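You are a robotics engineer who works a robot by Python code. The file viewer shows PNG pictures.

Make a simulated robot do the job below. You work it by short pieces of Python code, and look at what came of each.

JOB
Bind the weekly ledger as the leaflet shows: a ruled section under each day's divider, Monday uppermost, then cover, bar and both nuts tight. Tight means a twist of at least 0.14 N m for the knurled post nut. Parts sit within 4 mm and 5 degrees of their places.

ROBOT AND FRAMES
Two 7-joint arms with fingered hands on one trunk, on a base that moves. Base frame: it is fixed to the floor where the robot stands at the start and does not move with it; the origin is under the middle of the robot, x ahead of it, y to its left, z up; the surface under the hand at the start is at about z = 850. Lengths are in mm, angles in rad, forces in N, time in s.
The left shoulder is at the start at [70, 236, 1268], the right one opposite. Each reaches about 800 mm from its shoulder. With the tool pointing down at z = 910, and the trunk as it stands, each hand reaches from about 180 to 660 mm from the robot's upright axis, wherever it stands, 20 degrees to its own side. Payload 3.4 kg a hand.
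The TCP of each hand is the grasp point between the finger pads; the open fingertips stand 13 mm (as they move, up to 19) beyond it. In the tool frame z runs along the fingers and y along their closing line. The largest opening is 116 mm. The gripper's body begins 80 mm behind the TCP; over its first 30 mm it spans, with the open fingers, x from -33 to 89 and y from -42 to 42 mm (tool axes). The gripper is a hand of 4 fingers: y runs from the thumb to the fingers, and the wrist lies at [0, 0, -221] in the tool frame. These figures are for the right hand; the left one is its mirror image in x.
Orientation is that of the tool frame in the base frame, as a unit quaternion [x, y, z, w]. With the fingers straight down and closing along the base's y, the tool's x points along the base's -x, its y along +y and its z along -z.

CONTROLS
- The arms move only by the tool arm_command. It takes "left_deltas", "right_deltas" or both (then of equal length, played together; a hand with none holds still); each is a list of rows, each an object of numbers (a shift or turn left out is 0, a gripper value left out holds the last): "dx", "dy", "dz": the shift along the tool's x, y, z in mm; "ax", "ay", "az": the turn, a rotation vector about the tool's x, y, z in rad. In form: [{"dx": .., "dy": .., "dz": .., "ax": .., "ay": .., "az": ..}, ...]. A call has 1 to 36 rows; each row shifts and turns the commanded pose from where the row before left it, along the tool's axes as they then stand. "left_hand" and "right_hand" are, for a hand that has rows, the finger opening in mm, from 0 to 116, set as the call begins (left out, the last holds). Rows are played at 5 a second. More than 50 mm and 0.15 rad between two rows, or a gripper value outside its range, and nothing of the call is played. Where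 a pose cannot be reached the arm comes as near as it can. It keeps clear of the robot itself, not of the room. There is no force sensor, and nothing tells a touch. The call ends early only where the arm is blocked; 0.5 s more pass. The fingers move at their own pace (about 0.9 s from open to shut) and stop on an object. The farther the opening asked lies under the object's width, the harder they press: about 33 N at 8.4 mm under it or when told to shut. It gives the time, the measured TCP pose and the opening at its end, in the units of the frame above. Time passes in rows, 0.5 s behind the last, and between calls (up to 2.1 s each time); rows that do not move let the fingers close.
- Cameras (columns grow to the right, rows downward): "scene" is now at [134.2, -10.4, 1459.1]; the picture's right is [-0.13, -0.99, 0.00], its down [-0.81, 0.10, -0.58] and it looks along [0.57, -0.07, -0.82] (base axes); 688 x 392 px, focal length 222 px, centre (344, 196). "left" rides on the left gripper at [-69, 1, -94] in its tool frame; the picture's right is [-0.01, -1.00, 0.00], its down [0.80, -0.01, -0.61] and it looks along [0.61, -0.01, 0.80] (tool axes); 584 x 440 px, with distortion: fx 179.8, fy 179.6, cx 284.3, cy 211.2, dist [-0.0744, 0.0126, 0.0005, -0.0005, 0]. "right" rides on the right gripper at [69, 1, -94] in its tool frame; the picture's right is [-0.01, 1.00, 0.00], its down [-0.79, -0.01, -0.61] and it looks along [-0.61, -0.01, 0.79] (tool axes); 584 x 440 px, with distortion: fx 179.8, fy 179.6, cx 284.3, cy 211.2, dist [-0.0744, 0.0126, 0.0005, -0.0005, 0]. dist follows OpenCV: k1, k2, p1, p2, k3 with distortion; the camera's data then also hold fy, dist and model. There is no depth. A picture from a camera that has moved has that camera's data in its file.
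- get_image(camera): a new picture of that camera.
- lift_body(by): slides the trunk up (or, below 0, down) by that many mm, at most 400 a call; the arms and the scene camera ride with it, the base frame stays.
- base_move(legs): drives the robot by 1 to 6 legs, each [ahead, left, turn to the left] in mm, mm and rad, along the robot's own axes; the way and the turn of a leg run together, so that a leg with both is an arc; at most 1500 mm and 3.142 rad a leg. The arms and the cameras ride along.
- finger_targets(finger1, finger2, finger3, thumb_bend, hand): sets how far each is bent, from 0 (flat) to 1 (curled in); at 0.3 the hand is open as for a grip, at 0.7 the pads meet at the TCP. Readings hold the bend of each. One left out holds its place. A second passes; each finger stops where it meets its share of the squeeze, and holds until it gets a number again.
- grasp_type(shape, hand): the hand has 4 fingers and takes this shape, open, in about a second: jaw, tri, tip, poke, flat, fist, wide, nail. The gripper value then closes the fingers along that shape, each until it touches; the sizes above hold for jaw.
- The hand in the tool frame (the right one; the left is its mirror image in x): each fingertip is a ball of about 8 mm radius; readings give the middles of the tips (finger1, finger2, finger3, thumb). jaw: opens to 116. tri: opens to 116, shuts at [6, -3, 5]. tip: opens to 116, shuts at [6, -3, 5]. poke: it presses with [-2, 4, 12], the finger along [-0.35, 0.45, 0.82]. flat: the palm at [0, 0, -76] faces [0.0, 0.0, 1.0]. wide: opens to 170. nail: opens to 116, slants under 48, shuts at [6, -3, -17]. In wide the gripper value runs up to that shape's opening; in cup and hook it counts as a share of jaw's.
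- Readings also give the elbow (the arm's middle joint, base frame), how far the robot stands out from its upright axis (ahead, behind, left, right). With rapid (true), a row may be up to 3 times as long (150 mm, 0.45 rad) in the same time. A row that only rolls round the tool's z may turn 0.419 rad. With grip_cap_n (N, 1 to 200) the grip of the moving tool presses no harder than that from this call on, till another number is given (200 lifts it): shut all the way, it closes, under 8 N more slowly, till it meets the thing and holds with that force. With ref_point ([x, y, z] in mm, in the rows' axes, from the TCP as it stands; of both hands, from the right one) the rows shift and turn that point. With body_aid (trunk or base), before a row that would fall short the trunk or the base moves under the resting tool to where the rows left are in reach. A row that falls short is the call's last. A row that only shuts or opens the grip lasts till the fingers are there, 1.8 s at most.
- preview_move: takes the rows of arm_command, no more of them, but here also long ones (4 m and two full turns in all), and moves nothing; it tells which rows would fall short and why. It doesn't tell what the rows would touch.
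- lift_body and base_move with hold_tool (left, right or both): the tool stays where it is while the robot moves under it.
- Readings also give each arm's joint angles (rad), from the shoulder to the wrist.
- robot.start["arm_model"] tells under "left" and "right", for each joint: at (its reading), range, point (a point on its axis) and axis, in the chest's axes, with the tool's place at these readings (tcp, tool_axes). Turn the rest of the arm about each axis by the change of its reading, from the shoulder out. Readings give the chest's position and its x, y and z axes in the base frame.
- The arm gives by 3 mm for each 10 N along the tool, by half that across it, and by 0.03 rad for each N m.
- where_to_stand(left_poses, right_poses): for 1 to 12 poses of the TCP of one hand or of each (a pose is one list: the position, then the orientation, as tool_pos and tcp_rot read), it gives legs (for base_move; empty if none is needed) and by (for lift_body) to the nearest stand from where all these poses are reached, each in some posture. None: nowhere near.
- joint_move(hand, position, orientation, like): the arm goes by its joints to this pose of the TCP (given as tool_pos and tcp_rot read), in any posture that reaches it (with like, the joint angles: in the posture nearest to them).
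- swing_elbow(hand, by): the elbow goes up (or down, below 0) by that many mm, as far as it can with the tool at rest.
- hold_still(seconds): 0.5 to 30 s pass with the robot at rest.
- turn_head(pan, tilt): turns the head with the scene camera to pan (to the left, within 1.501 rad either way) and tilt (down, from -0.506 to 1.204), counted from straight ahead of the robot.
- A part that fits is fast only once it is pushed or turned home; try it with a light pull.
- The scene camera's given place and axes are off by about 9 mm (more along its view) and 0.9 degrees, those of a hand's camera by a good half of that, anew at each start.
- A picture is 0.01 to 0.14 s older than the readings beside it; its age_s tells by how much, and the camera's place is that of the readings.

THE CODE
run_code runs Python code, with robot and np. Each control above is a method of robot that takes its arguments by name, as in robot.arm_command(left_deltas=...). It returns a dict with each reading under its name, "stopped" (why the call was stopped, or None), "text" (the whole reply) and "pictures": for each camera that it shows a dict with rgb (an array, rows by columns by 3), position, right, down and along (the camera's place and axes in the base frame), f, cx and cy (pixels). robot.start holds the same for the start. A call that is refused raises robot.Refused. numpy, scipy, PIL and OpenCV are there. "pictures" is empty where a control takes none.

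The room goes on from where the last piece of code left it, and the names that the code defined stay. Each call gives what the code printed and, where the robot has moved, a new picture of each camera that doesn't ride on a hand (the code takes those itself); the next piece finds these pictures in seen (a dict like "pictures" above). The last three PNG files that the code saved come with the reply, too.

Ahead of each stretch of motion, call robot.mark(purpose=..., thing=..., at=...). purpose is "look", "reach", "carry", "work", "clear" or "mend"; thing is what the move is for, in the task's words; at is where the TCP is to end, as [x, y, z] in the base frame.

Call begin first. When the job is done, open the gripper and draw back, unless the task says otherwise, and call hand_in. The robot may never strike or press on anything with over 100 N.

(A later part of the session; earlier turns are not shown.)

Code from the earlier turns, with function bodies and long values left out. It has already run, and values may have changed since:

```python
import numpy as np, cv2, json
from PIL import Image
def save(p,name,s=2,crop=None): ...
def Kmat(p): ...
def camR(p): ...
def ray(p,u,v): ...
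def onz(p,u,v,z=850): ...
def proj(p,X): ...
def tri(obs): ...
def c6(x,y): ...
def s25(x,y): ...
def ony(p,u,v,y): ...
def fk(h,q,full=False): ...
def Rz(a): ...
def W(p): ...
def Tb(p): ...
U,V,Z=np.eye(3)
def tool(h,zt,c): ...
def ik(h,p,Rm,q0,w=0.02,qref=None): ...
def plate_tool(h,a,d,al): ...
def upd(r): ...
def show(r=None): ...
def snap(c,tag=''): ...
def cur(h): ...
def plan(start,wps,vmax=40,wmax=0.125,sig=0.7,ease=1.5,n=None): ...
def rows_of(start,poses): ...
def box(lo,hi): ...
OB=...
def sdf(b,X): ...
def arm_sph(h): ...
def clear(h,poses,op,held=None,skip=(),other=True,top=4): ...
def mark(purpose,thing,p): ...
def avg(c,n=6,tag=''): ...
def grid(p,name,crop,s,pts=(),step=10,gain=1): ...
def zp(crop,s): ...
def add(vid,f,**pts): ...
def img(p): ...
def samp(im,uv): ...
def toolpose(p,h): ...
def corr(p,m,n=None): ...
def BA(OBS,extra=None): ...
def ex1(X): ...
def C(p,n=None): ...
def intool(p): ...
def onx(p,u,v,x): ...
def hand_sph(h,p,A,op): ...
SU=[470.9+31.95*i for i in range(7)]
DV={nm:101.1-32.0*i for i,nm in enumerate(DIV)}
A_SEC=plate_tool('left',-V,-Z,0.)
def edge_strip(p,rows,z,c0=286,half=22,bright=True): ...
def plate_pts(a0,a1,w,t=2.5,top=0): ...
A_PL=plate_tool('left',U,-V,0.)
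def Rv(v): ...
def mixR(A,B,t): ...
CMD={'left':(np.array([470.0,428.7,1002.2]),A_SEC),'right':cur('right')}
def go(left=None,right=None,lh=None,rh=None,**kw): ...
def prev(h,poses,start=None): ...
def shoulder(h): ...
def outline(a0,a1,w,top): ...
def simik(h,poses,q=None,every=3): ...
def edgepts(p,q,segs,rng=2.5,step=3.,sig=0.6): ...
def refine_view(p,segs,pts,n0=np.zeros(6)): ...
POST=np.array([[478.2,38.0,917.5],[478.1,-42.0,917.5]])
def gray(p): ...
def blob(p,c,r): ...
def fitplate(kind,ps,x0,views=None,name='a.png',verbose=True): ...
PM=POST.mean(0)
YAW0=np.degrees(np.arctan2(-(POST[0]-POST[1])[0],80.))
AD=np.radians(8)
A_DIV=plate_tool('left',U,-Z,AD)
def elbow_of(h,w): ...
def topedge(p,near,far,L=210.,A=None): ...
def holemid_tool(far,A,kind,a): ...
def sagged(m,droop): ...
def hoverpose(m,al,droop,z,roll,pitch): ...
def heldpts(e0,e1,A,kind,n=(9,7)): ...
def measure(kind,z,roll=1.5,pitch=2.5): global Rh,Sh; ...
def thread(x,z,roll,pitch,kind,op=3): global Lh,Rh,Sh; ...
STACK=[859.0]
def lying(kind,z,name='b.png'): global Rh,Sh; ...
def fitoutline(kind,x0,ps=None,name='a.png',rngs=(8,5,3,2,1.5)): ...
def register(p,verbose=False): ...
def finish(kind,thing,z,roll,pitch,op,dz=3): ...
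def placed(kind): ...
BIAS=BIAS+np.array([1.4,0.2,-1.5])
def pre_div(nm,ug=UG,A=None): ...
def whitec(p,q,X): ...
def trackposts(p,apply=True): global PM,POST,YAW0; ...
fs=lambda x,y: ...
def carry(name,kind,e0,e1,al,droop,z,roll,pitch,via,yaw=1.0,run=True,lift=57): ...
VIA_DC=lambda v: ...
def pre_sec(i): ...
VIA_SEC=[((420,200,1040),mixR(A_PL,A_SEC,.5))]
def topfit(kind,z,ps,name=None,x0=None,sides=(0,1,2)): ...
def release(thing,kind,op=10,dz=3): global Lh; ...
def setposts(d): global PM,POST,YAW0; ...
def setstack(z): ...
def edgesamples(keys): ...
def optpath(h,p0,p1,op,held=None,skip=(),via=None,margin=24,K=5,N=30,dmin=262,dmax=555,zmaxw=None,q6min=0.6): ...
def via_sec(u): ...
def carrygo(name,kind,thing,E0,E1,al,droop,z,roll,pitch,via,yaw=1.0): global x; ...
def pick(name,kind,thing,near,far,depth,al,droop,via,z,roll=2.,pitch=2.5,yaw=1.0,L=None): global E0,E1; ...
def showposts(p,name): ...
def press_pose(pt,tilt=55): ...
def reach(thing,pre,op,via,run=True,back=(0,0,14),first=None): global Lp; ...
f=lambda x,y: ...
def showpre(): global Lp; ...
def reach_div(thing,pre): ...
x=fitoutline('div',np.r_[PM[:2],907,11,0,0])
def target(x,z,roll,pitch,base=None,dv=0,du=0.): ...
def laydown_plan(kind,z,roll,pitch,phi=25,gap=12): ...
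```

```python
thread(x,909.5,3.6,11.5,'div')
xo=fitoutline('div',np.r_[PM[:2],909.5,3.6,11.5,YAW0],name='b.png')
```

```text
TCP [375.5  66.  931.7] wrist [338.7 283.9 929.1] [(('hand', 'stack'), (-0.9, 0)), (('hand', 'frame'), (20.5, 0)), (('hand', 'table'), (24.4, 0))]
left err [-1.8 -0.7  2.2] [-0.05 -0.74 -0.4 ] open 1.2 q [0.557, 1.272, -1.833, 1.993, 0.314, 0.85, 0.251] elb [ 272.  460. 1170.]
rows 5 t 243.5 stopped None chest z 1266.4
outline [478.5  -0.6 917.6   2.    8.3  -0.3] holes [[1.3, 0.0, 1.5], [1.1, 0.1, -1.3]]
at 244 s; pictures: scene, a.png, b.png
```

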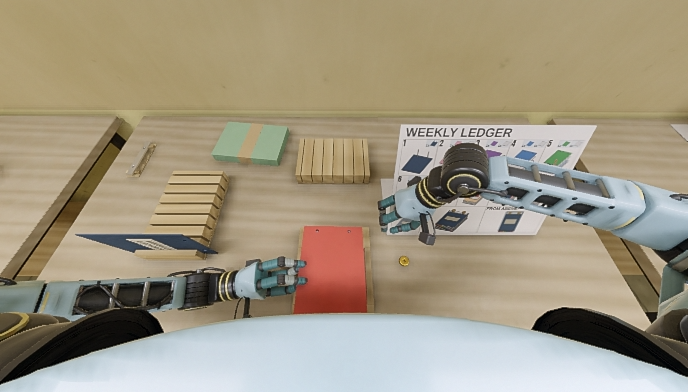

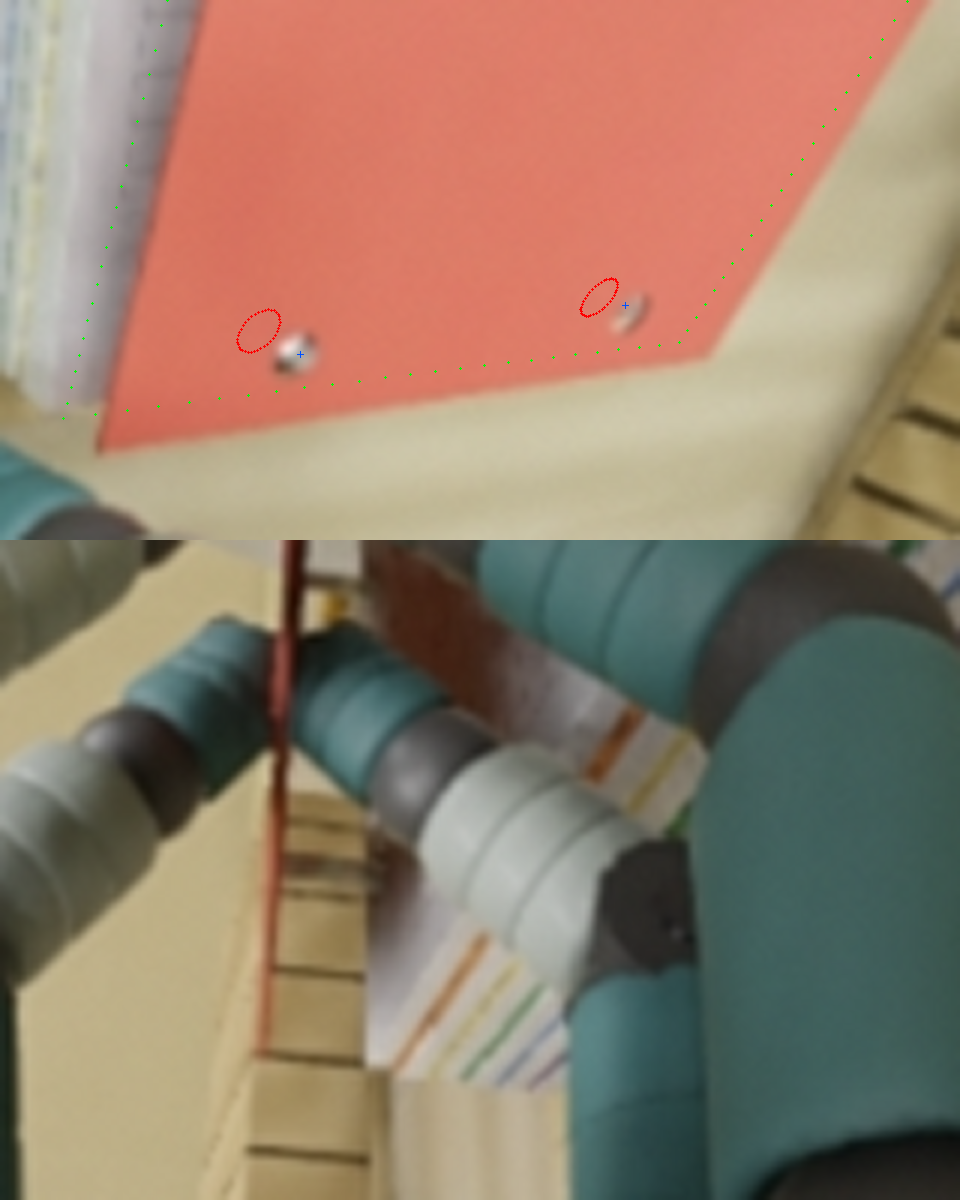

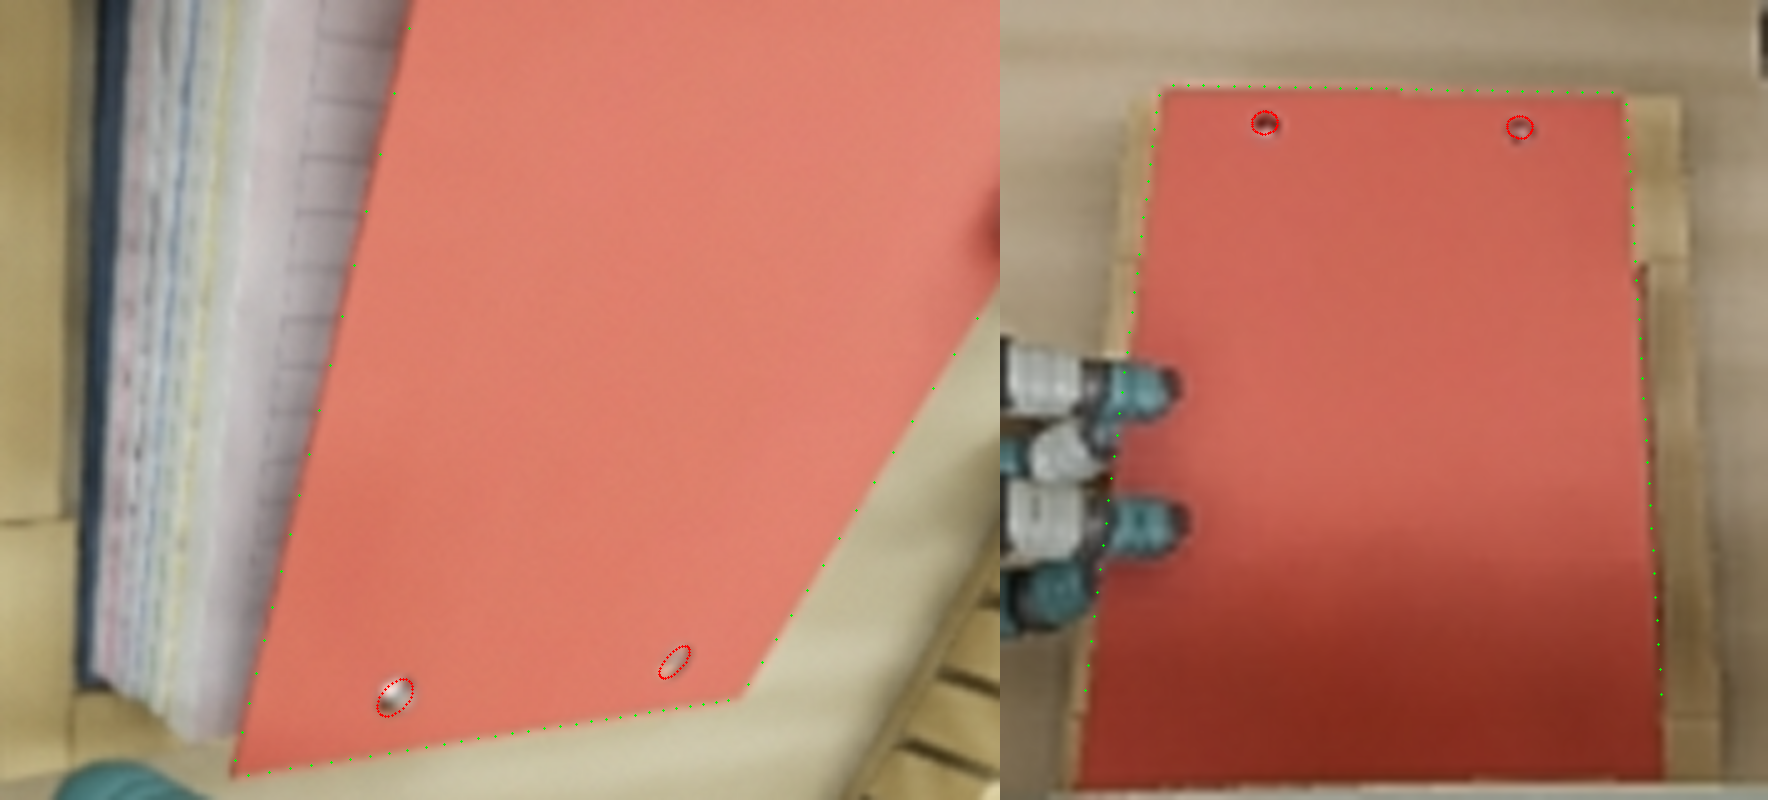

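```python
Rh=avg('right',8,'on'); qr=register(Rh)
tt=np.linspace(0,6.28,24)
pr=np.vstack([P_+np.c_[2.5*np.cos(tt),2.5*np.sin(tt),-1.5+0*tt] for P_ in POST])
Image.fromarray(np.hstack([grid(Rh,None,(348,148,370,170),30,[proj(qr,pr),proj(qr,POST)],step=0),grid(Rh,None,(403,141,425,163),30,[proj(qr,pr),proj(qr,POST)],step=0)])).save('a.png')
print(POST,PM,YAW0)
```

```text
[[477.5   39.35 917.5 ]
 [477.2  -40.65 917.5 ]] [477.35  -0.65 917.5 ] -0.21485816603014965
at 244 s; pictures: a.png
```

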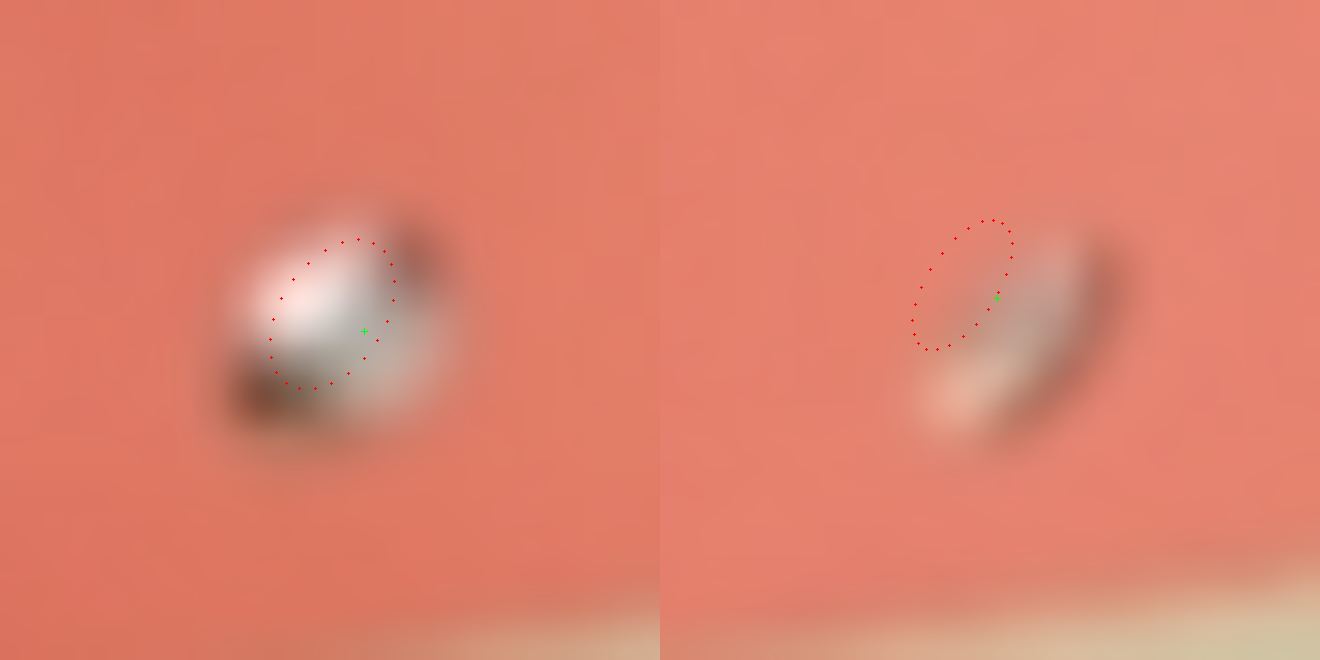

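```python
p,A=CMD['left']; D=Rv([0,0,0.4]); c=np.r_[PM[:2],p[2]]
T=(c+D@(p-c)+[-1.4,0,0],D@A)
mark('mend','red Monday divider',T[0]); go(left=[T])
Sh=avg('scene',3,'on'); Rh=avg('right',3,'on')
xo=fitoutline('div',xo,name='b.png',rngs=(14,10,6,3,2,1.5))
```

```text
left err [-1.2 -0.2  1.4] [ 0.33  0.11 -0.44] open 1.2 q [0.553, 1.279, -1.833, 2.007, 0.323, 0.833, 0.251] elb [ 275.  462. 1174.]
rows 1 t 244.1 stopped None chest z 1266.9
outline [478.   -1.  912.7   3.    9.7  -0.3] holes [[0.8, -0.4, -2.8], [0.4, -0.3, -6.8]]
at 244 s; pictures: scene, b.png
```

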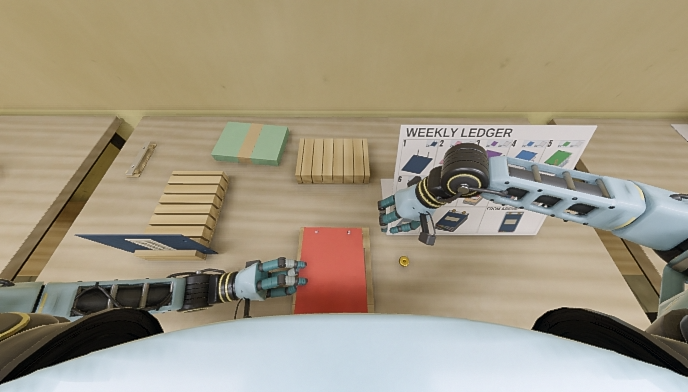

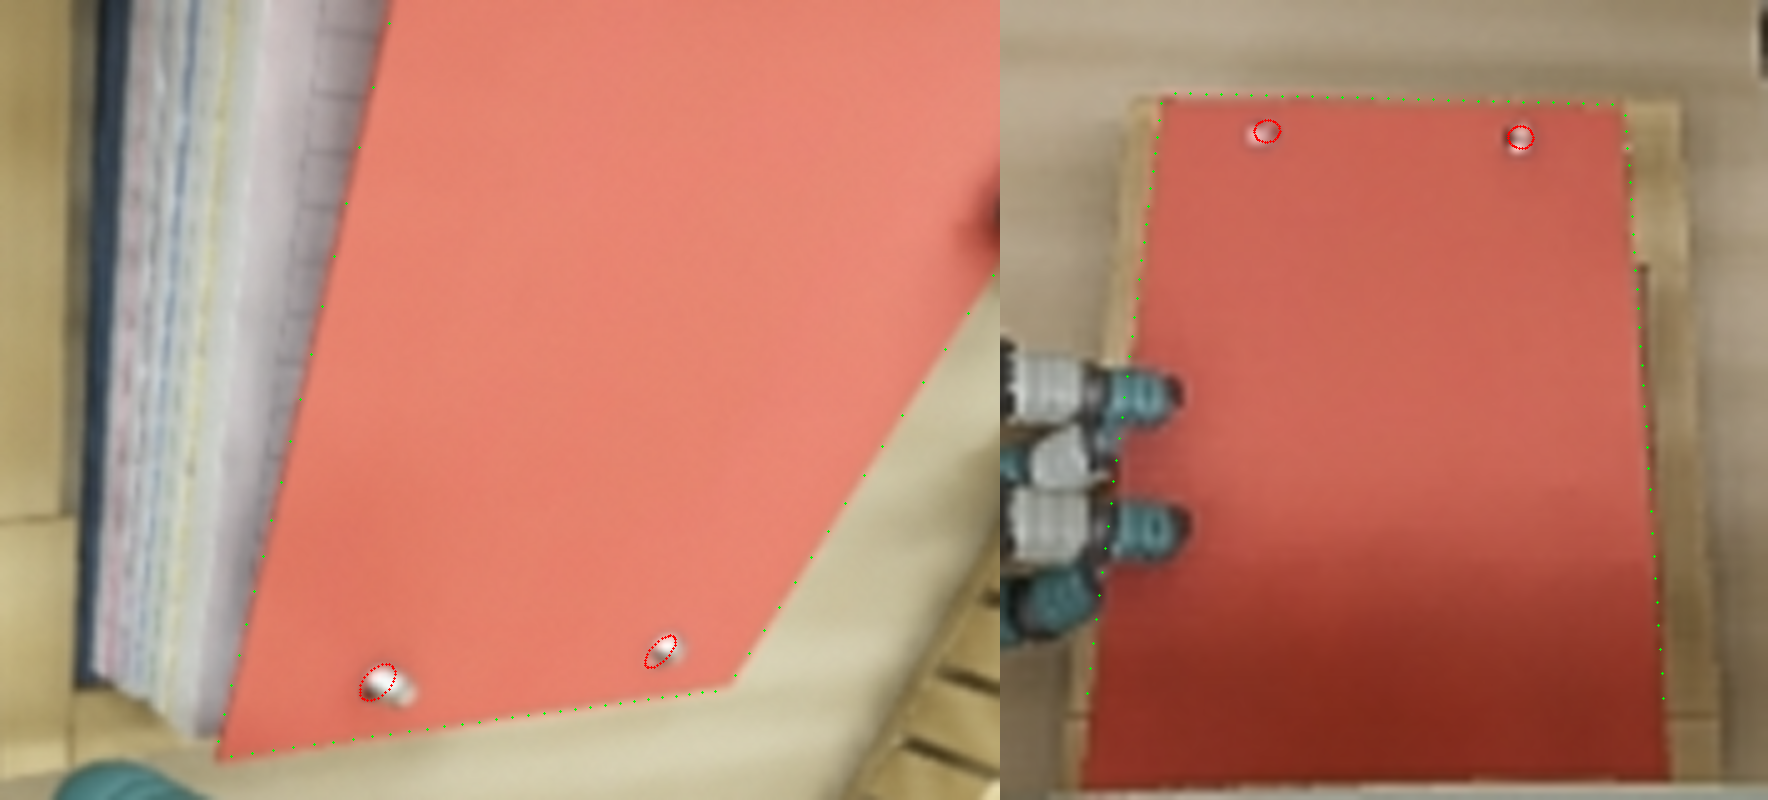

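```python
ld,xf=laydown_plan('div',912.3,3.1,9.9,phi=25,gap=12)
```

```text
k [-104.8   62.4   -0.8] roll 6.8 holes z 907.3 pivot 23.75 TCP [372.2  65.  916.5] [3.6, 3.8, 3.1, 2.4, 1.1, -0.1, -0.7] [(('hand', 'frame'), (25.0, 0)), (('hand', 'table'), (29.0, 0))] every row is in reach
at 244 s; pictures: scene
```

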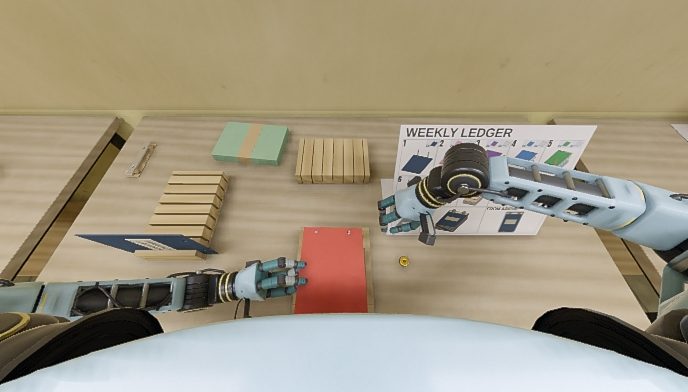

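```python
for phi,gap in((28,12.5),(30,12.5),(27,13.5)):
    ld,xf=laydown_plan('div',912.3,3.1,9.9,phi=phi,gap=gap)
```

```text
k [-104.8   62.4   -0.8] roll 7.0 holes z 907.5 pivot 26.5 TCP [372.3  64.9 917. ] [3.7, 4.3, 3.9, 3.5, 2.2, 1.2, 0.7] [(('hand', 'frame'), (25.2, 0)), (('hand', 'table'), (29.2, 0))] every row is in reach
k [-104.8   62.4   -0.8] roll 6.9 holes z 907.5 pivot 28.5 TCP [372.3  64.9 917.1] [3.8, 4.5, 4.3, 4.0, 2.7, 1.8, 1.4] [(('hand', 'frame'), (25.4, 0)), (('hand', 'table'), (29.3, 0))] every row is in reach
k [-104.8   62.4   -0.8] roll 7.4 holes z 908.1 pivot 25.0 TCP [372.3  64.9 918. ] [3.8, 4.3, 4.1, 3.6, 2.7, 1.7, 1.3] [(('hand', 'frame'), (25.3, 0)), (('hand', 'table'), (29.2, 0))] every row is in reach
at 244 s; pictures: scene
```

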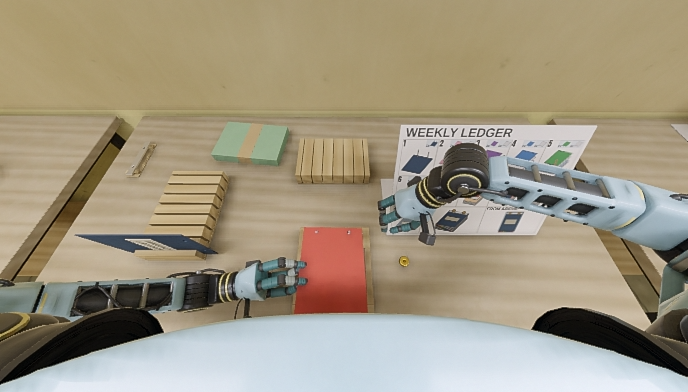

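```python
ld,xf=laydown_plan('div',912.3,3.1,9.9,phi=28,gap=13)
ld=[(a+[-0.4,0.2,0],b) for a,b in ld]
mark('carry','red Monday divider',ld[-1][0]); go(left=ld)
Sh=avg('scene',3,'on'); Rh=avg('right',3,'on'); Lh=avg('left',2,'on')
xo=fitoutline('div',xf,name='b.png',rngs=(8,5,3,2,1.5))
grid(Lh,'a.png',(200,130,400,310),5,step=0);
```

```text
k [-104.8   62.4   -0.8] roll 7.2 holes z 907.8 pivot 26.25 TCP [372.3  64.9 917.5] [3.8, 4.4, 4.1, 3.7, 2.6, 1.6, 1.2] [(('hand', 'frame'), (25.3, 0)), (('hand', 'table'), (29.3, 0))] every row is in reach
left err [-0.6  0.5  1.2] [-0.08  0.55 -0.33] open 0.5 q [0.819, 1.468, -1.958, 2.368, -0.195, 0.175, 0.667] elb [ 257.  479. 1223.]
rows 7 t 246.1 stopped None chest z 1266.9
outline [476.4  -1.8 909.9   6.7   0.7  -0.1] holes [[-1.1, -1.4, -2.9], [-0.9, -0.9, -12.2]]
at 246 s; pictures: scene, b.png, a.png
```

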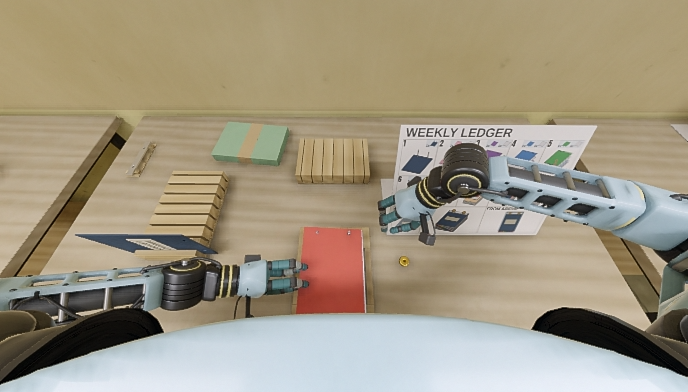

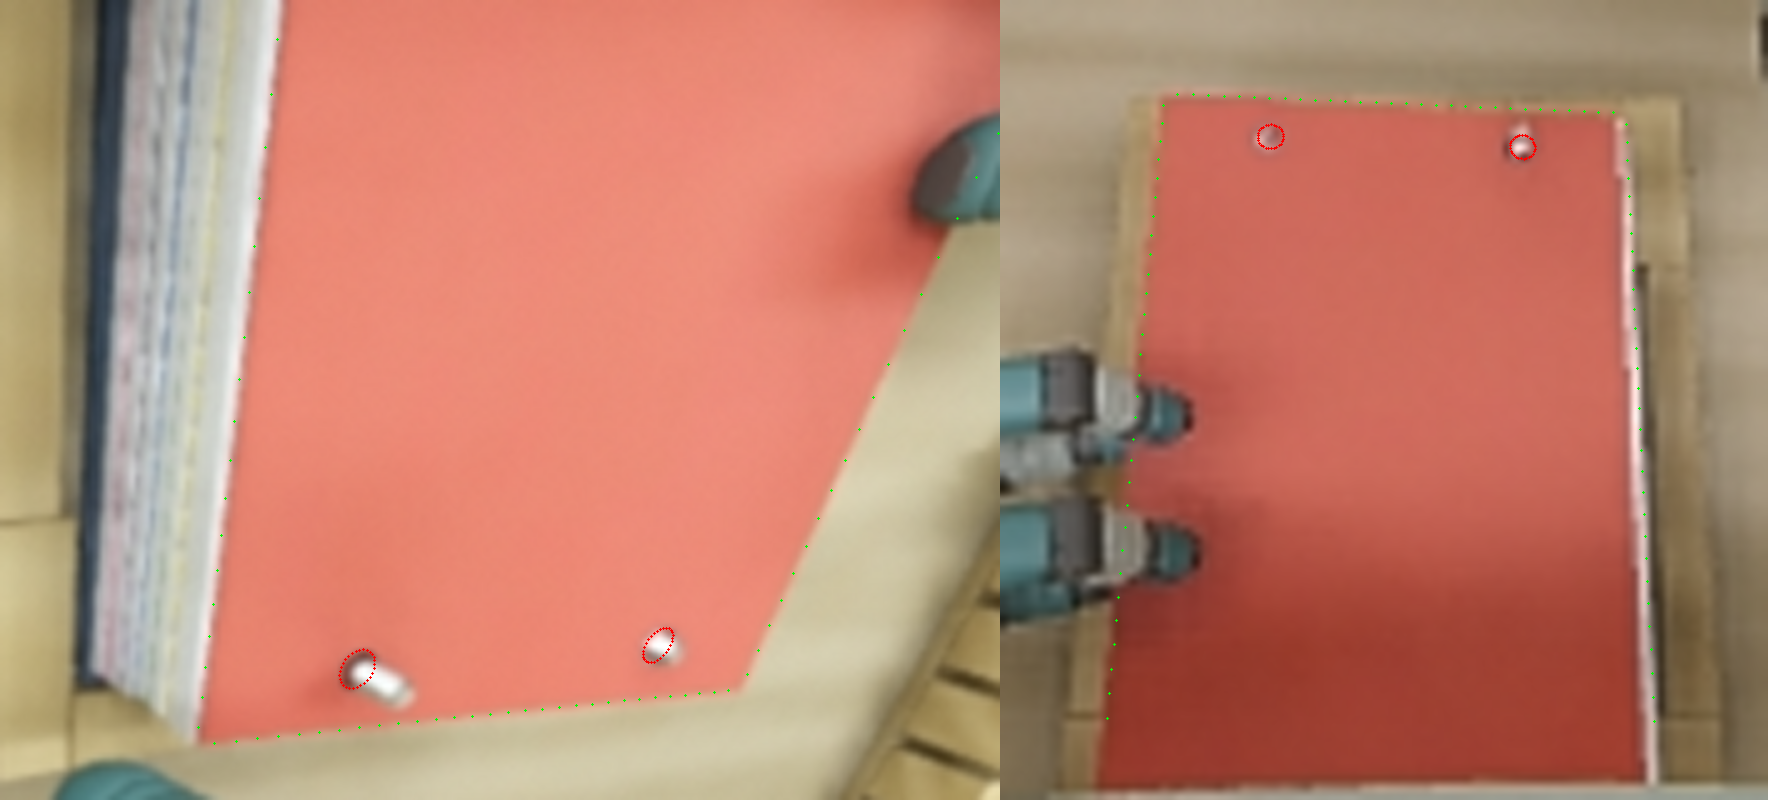

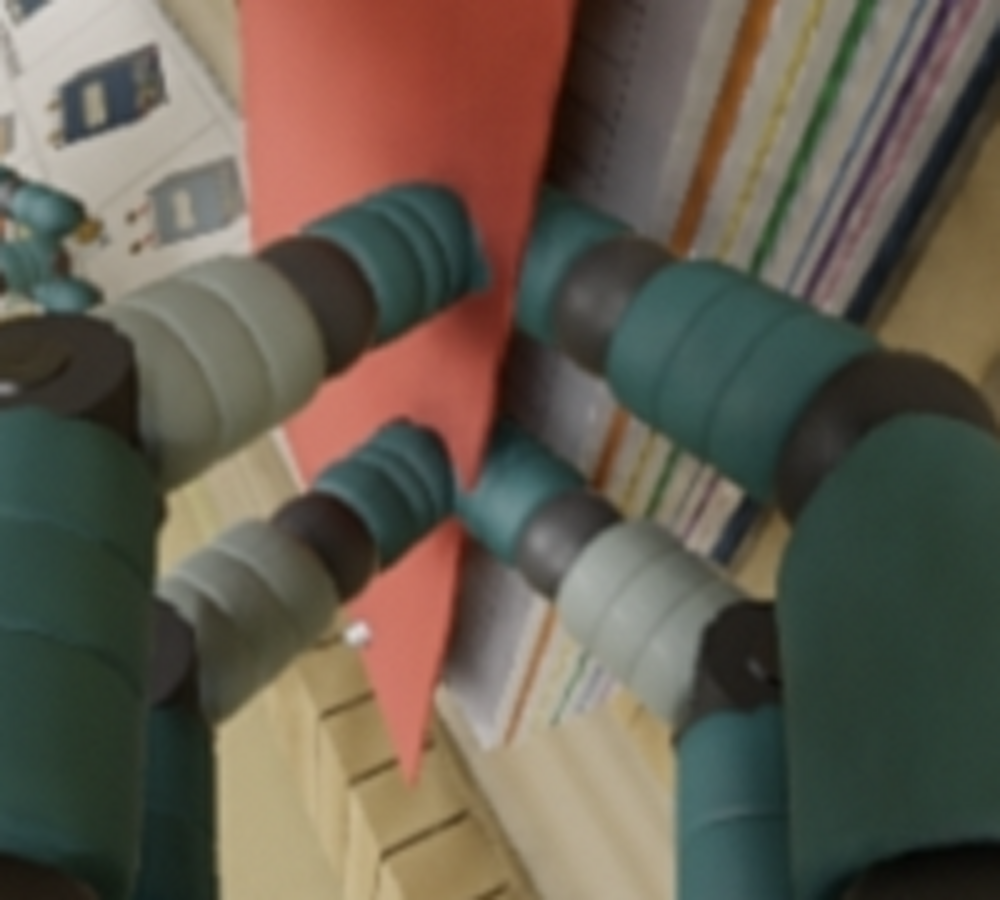

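```python
ok=release('red Monday divider','div',op=4.8,dz=3); print(ok)
```

```text
left err [-2.3  1.3  1.3] [ 0.21  0.1  -0.28] open 3.6 q [0.654, 1.649, -1.941, 2.407, -0.059, 0.291, 0.361] elb [ 220.  480. 1254.]
rows 4 t 247.4 stopped None chest z 1266.9
colour steps: left, far, across [81. 83. 12.]
top sheet: holes off [-2.2  0.4] yaw 0.19 centre off [-2.2  0.1] res 0.39
True
at 247 s; pictures: scene, b.png
```

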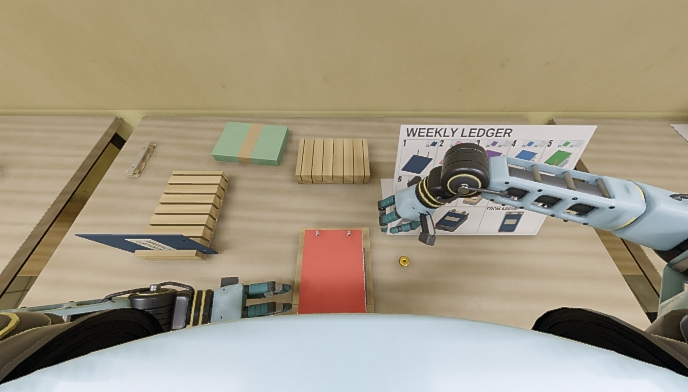

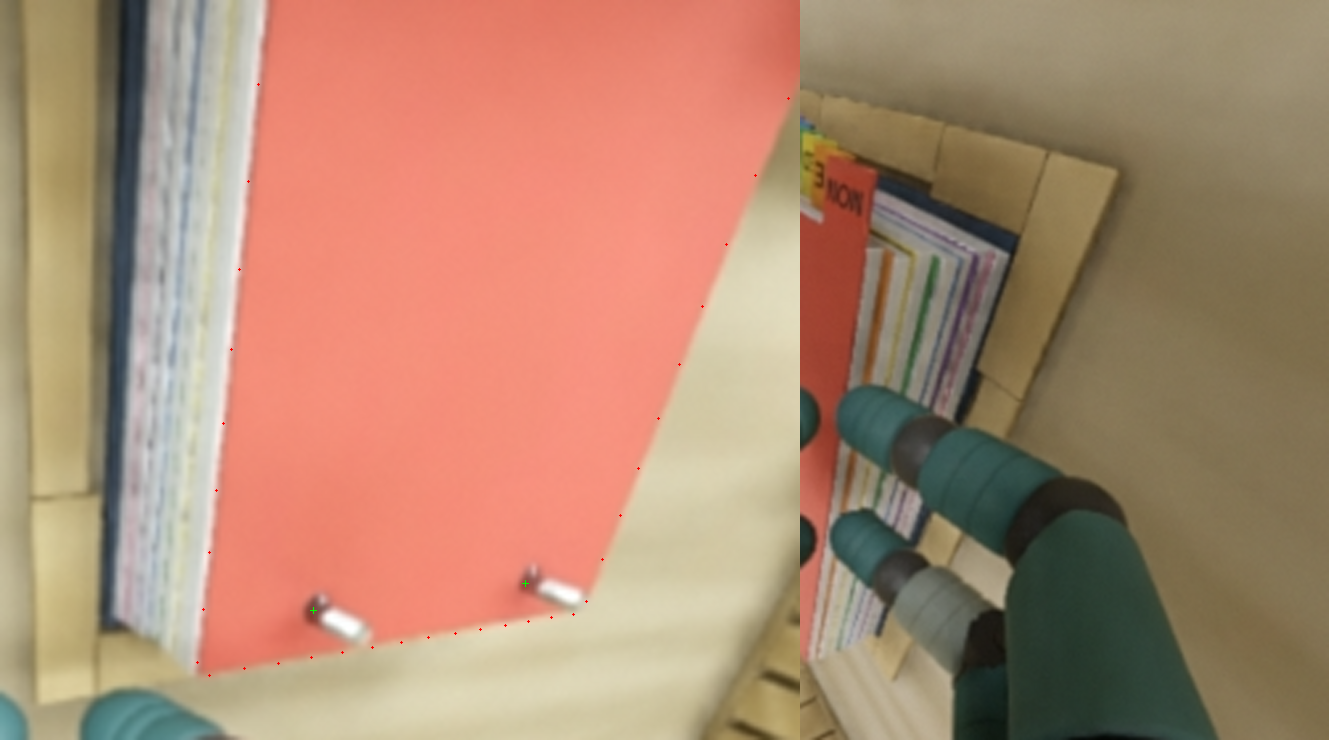

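```python
print([(np.array(v[0]).round(),v[1].round(2).tolist()) for v in VIA_SEC], SU, OB['cover'], OB['srack'])
S=avg('scene',6,'cov'); q=register(S)
grid(S,'a.png',(60,205,240,285),9,step=10)
```

```text
[(array([ 420,  200, 1040]), [[0.67, -0.67, -0.33], [-0.67, -0.33, -0.67], [0.33, 0.67, -0.67]])] [470.9, 502.84999999999997, 534.8, 566.75, 598.6999999999999, 630.65, 662.5999999999999] (array([435.4 , 411.5 , 933.35]), array([[1., 0., 0.],
       [0., 1., 0.],
       [0., 0., 1.]]), array([  5.4 , 108.5 ,  77.35])) (array([552.  , 410.  , 874.25]), array([[1., 0., 0.],
       [0., 1., 0.],
       [0., 0., 1.]]), array([132.  ,  76.  ,  24.25]))
at 247 s; pictures: a.png
```

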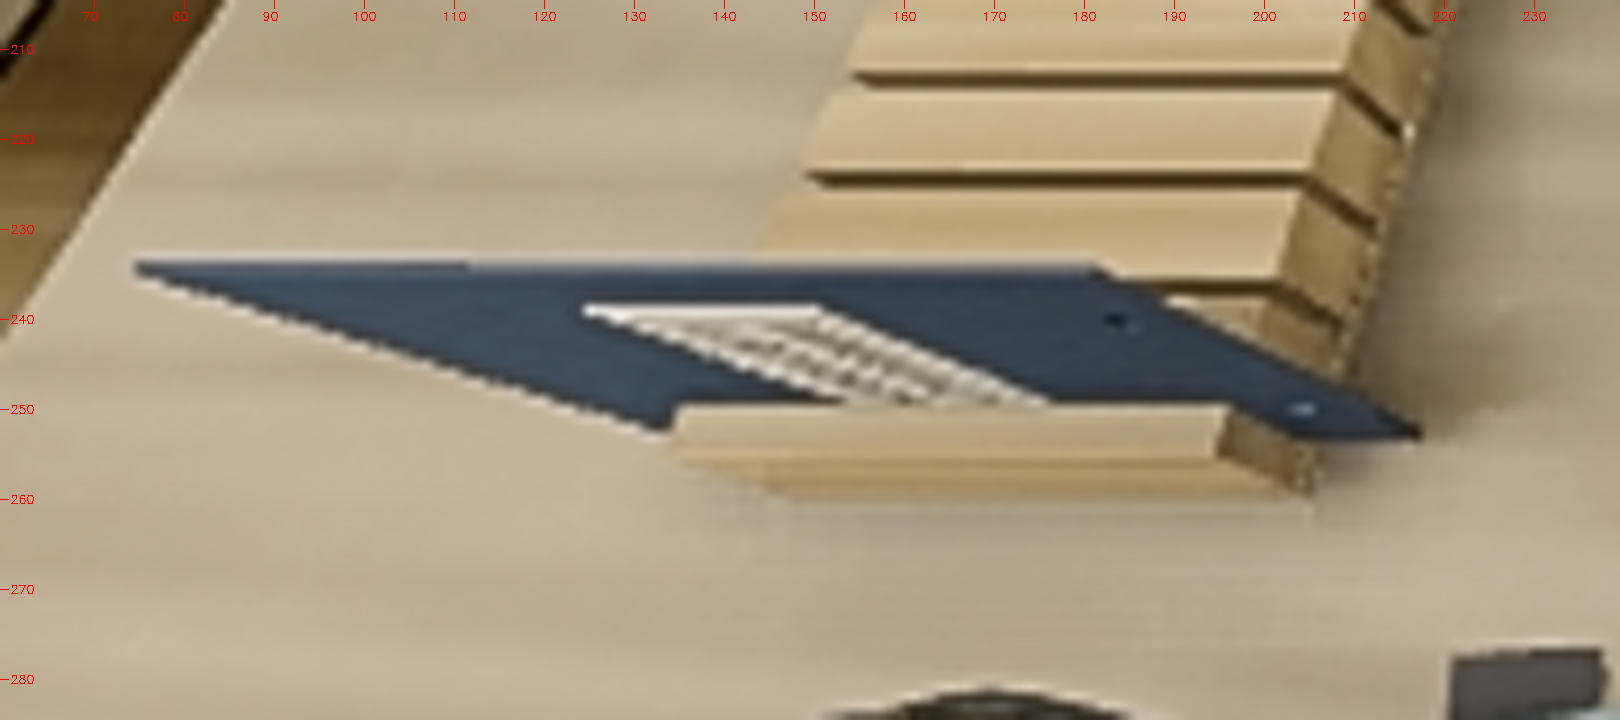

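```python
for px in((74.3,234),(182,234.2)): print(onz(q,*px,1010.7).round(1))
for px in((217.5,253.2),(133,252.8)): print(onz(q,*px,857).round(1))
preC=(np.array([434.,424,1034.]),A_SEC)
p,A=CMD['left']; print(p, np.linalg.norm(preC[0]-221*A_SEC[:,2]-shoulder('left')))
pl=reach('cover',preC,12,[((340,170,1010),mixR(A,A_SEC,.3)),((400,290,1055),mixR(A,A_SEC,.75))],run=False)
```

```text
[ 436.8  519.9 1010.7]
[ 435.8  302.  1010.7]
[438.4 305.4 857. ]
[440.2 528.  857. ]
[326.86 101.11 920.55] 302.16004294719585
19 [(('hand', 'cover'), (12.1, 17)), (('hand', 'table'), (54.1, 0)), (('hand', 'stack'), (62.7, 0)), (('hand', 'frame'), (72.6, 0))] every row is in reach
0 [327. 112. 925.] [ 0.13 -0.87 -0.47] [ 0.64  1.67 -1.89  2.39 -0.16  0.34  0.45] 0.0 0.0 [ 215.  484. 1262.] [ 298.  305. 1029.]
3 [331. 187. 961.] [-0.03 -0.83 -0.56] [ 0.58  1.94 -1.59  2.39 -0.55  0.69  0.67] 0.0 0.0 [ 181.  475. 1327.] [ 336.  370. 1086.]
6 [337. 244. 995.] [-0.13 -0.69 -0.71] [ 0.61  2.12 -1.36  2.41 -0.72  0.92  0.68] 0.0 0.0 [ 158.  457. 1368.] [ 366.  396. 1154.]
9 [ 354.  298. 1023.] [-0.17 -0.5  -0.85] [ 0.65  2.21 -1.17  2.39 -0.85  1.09  0.59] 0.0 0.0 [ 144.  445. 1386.] [ 391.  409. 1211.]
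12 [ 383.  350. 1043.] [-0.14 -0.29 -0.95] [ 0.67  2.21 -1.01  2.33 -1.    1.19  0.45] 0.0 0.0 [ 144.  443. 1389.] [ 415.  414. 1253.]
15 [ 419.  403. 1052.] [-0.05 -0.08 -1.  ] [ 0.67  2.19 -0.93  2.27 -1.2   1.2   0.27] 0.0 0.0 [ 149.  446. 1387.] [ 431.  420. 1273.]
18 [ 434.  424. 1034.] [-0. -0. -1.] [ 0.64  2.15 -0.96  2.25 -1.33  1.12  0.2 ] 0.0 0.0 [ 158.  451. 1381.] [ 434.  424. 1255.]
at 247 s; pictures: scene
```

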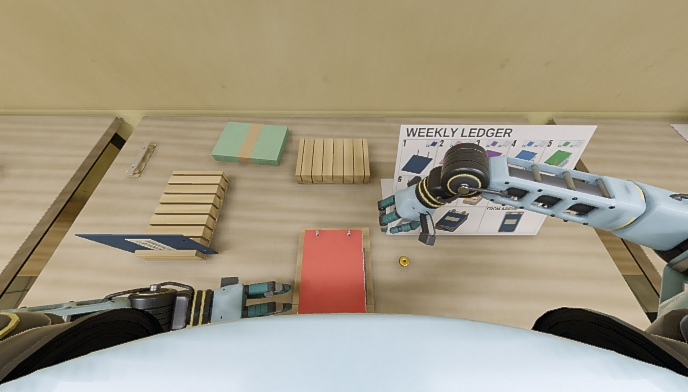

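```python
preC=(np.array([435.,424,1035.]),A_SEC)
pl=reach('cover',preC,11,[((340,170,1010),mixR(A,A_SEC,.3)),((400,290,1055),mixR(A,A_SEC,.75))])
```

```text
19 [(('hand', 'cover'), (13.2, 17)), (('hand', 'table'), (54.3, 0)), (('hand', 'stack'), (62.5, 0)), (('hand', 'frame'), (72.7, 0))] every row is in reach
left err [0.7 1.8 2.6] [ 0.19  0.28 -0.26] open 9.6 q [0.674, 2.152, -0.977, 2.251, -1.337, 1.141, 0.19] elb [ 156.  449. 1380.]
rows 19 t 251.7 stopped None chest z 1267.4
at 252 s; pictures: scene, c.png
```

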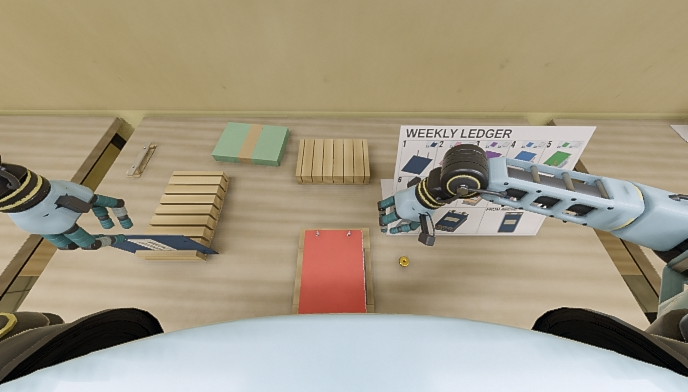

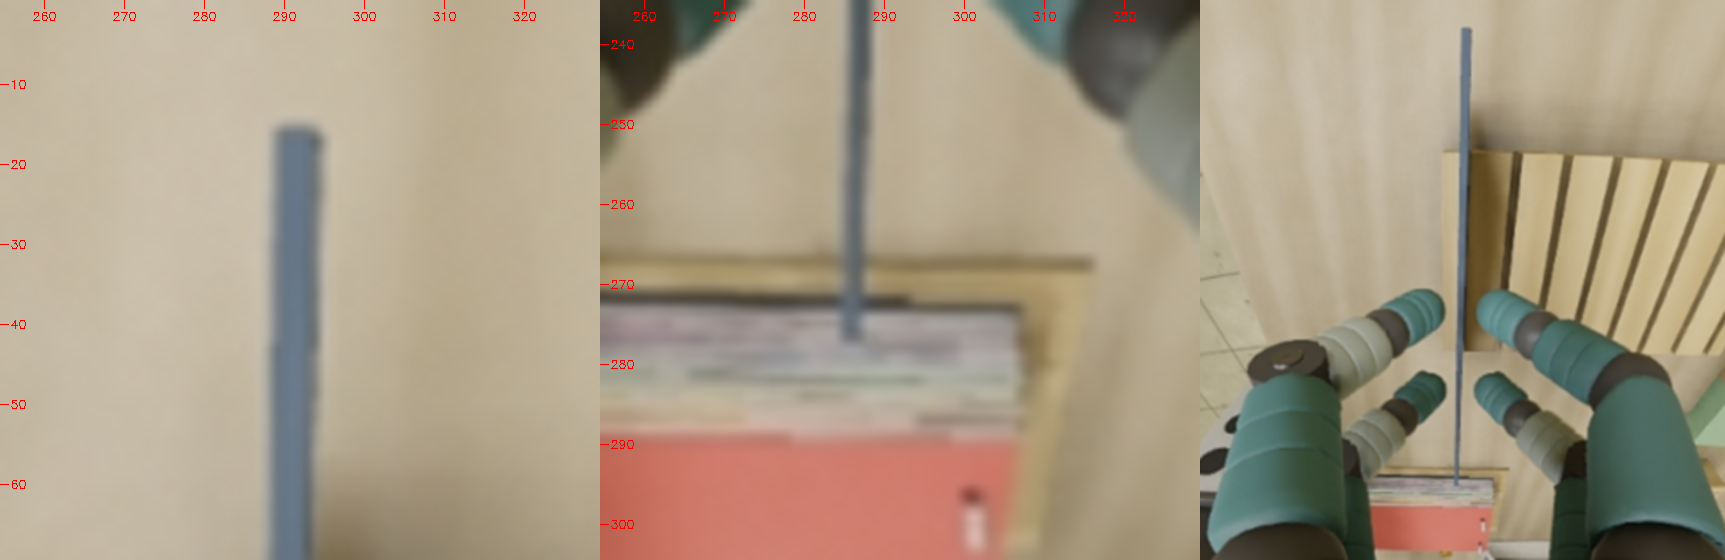

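```python
viaC=[((470,320,1075),mixR(A_SEC,A_PL,.03)),((485,210,1070),mixR(A_SEC,A_PL,.2)),((440,120,1035),mixR(A_SEC,A_PL,.58))]
pick('cover','cover','cover',(291.7,15.3),(285.9,277.2),9.5,0,4.7,viaC,925.5,roll=3,pitch=9.3)
```

```text
near [ -1.   94.2 -27.4] far [  -0.6 -121.8  -27.4] abs [ 434.   518.2 1007.6] [ 434.4  302.2 1007.6]
shift [ -0.8  -0.  -32.9] slant -0.12
left err [1.3 0.2 2. ] [ 0.19  0.28 -0.1 ] open 9.6 q [0.623, 2.103, -1.033, 2.243, -1.419, 1.059, 0.227] elb [ 167.  456. 1372.]
rows 5 t 253.0 stopped None chest z 1267.4
left err [1.  0.3 1.3] [ 0.13  0.19 -0.1 ] open 0.0 q [0.623, 2.105, -1.037, 2.244, -1.419, 1.054, 0.225] elb [ 166.  456. 1371.]
rows 1 t 254.6 stopped None chest z 1268.0
[[-19.1, 5.8, 3.4], [19.0, 5.7, 4.3], [18.6, -6.4, 4.0], [-17.3, -6.0, 3.2]]
24 hover [373.68  66.36 947.27] [(('held', 'srack'), (13.1, 17)), (('held', 'stack'), (27.2, 29)), (('held', 'postR'), (32.9, 34)), (('held', 'postL'), (35.2, 34)), (('hand', 'stack'), (38.1, 34))] every row is in reach
left err [-1.2  0.1  1.9] [ 0.21 -0.21 -0.2 ] open 0.0 q [0.129, 1.283, -1.251, 2.0, -0.077, 0.883, 0.644] elb [ 251.  459. 1163.]
rows 24 t 260.5 stopped None chest z 1265.4
fit [476.04  -0.21 932.     1.21  10.1    0.24 152.79  15.42] [(8, array([-0.2, -0.1, -0.2, -0.7,  0.2, -0.4])), (9, array([ 0.1, -0.6, -1.5,  0.3,  0.1,  0. ]))]
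   ('right', [0.5, -0.09, -0.1], [[0.05, 0.03], [0.82, 0.01]], [np.float32(32.7), np.float32(44.8)])
   ('scene', [-0.3, 0.0, -0.0], [[0.08, -0.45], [0.25, -0.57]], [np.float32(9.3), np.float32(8.7)])
  hole - post tip: L [-1.55  0.43 15.36] R [-1.06  0.45 13.65]
at 260 s; pictures: scene, a.png
```

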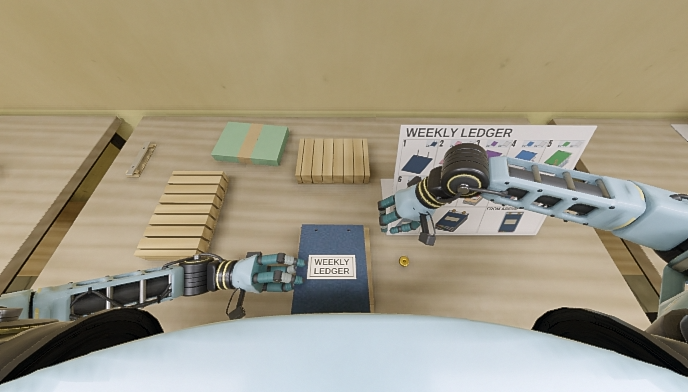

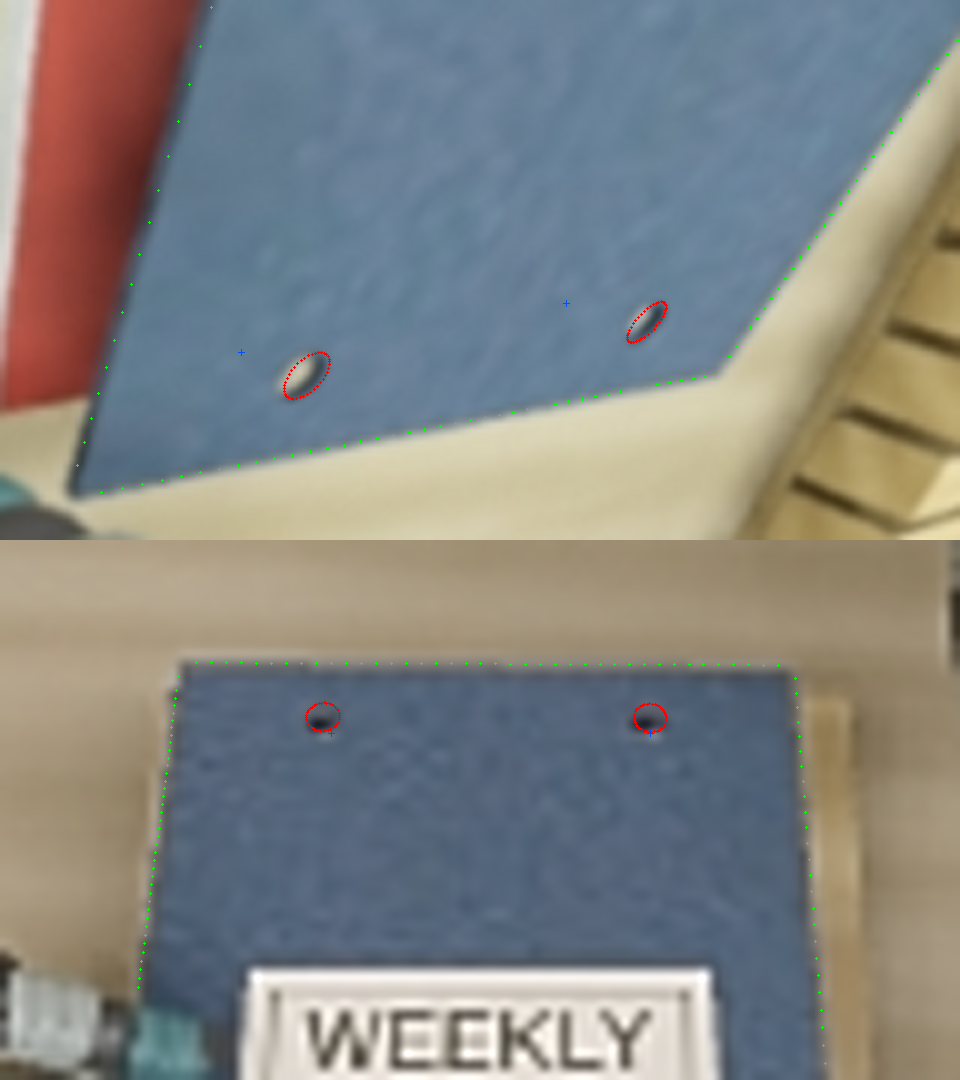

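```python
xo=fitoutline('cover',x[:6],name=None,rngs=(3,2,1.5))
xm=np.r_[(x[:6]+xo)/2,x[6:]]
for z,pi in((911,11),(911,12),(910.5,12)):
    T=target(xm,z,3.4,pi,du=-.7); print(z,pi,T[0].round(1),clear('left',[T],0,top=2),prev('left',[target(xm,923.5,3.4,pi),T]))
T0=target(xm,924,3.4,11.5,du=-.7)
go(left=plan(CMD['left'],[T0+(6,)],ease=1))
x=measure('cover',924,3.4,11.5); xo=fitoutline('cover',x[:6],name='b.png',rngs=(3,2,1.5))
```

```text
outline [477.   -0.7 931.2   1.9   9.8   0.1] holes [[-0.5, -0.1, 15.1], [-0.3, -0.0, 12.4]]
911 11 [374.8  66.5 930.7] [(('hand', 'stack'), (0.3, 0)), (('hand', 'frame'), (23.8, 0))] every row is in reach
911 12 [375.1  66.5 932.4] [(('hand', 'stack'), (1.3, 0)), (('hand', 'frame'), (25.4, 0))] every row is in reach
910.5 12 [375.1  66.5 931.9] [(('hand', 'stack'), (0.9, 0)), (('hand', 'frame'), (24.9, 0))] every row is in reach
left err [-2.   1.4  1.6] [-0.06 -0.21 -0.28] open 0.0 q [0.147, 1.29, -1.258, 2.005, -0.099, 0.86, 0.696] elb [ 247.  461. 1167.]
rows 2 t 261.2 stopped None chest z 1265.4
fit [476.28   0.15 924.31   2.41  11.49   0.03 152.63  15.43] [(8, array([-0.1, -0.1, -0.3, -1.1,  0.1, -0.3])), (9, array([ 0.2, -0.5, -1.5,  0.3,  0.3, -0. ]))]
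   ('right', [0.5, -0.1, -0.0], [[0.16, -0.01], [0.35, 0.08]], [np.float32(39.1), np.float32(37.7)])
   ('scene', [-0.3, -0.0, 0.1], [[0.38, -0.24], [0.36, -0.34]], [np.float32(5.6), np.float32(7.4)])
  hole - post tip: L [-1.07  0.76  8.48] R [-1.07  0.83  5.14]
outline [477.3  -0.3 923.5   3.1  11.3  -0.1] holes [[0.1, 0.3, 8.1], [-0.2, 0.4, 3.8]]
at 261 s; pictures: scene, a.png, b.png
```

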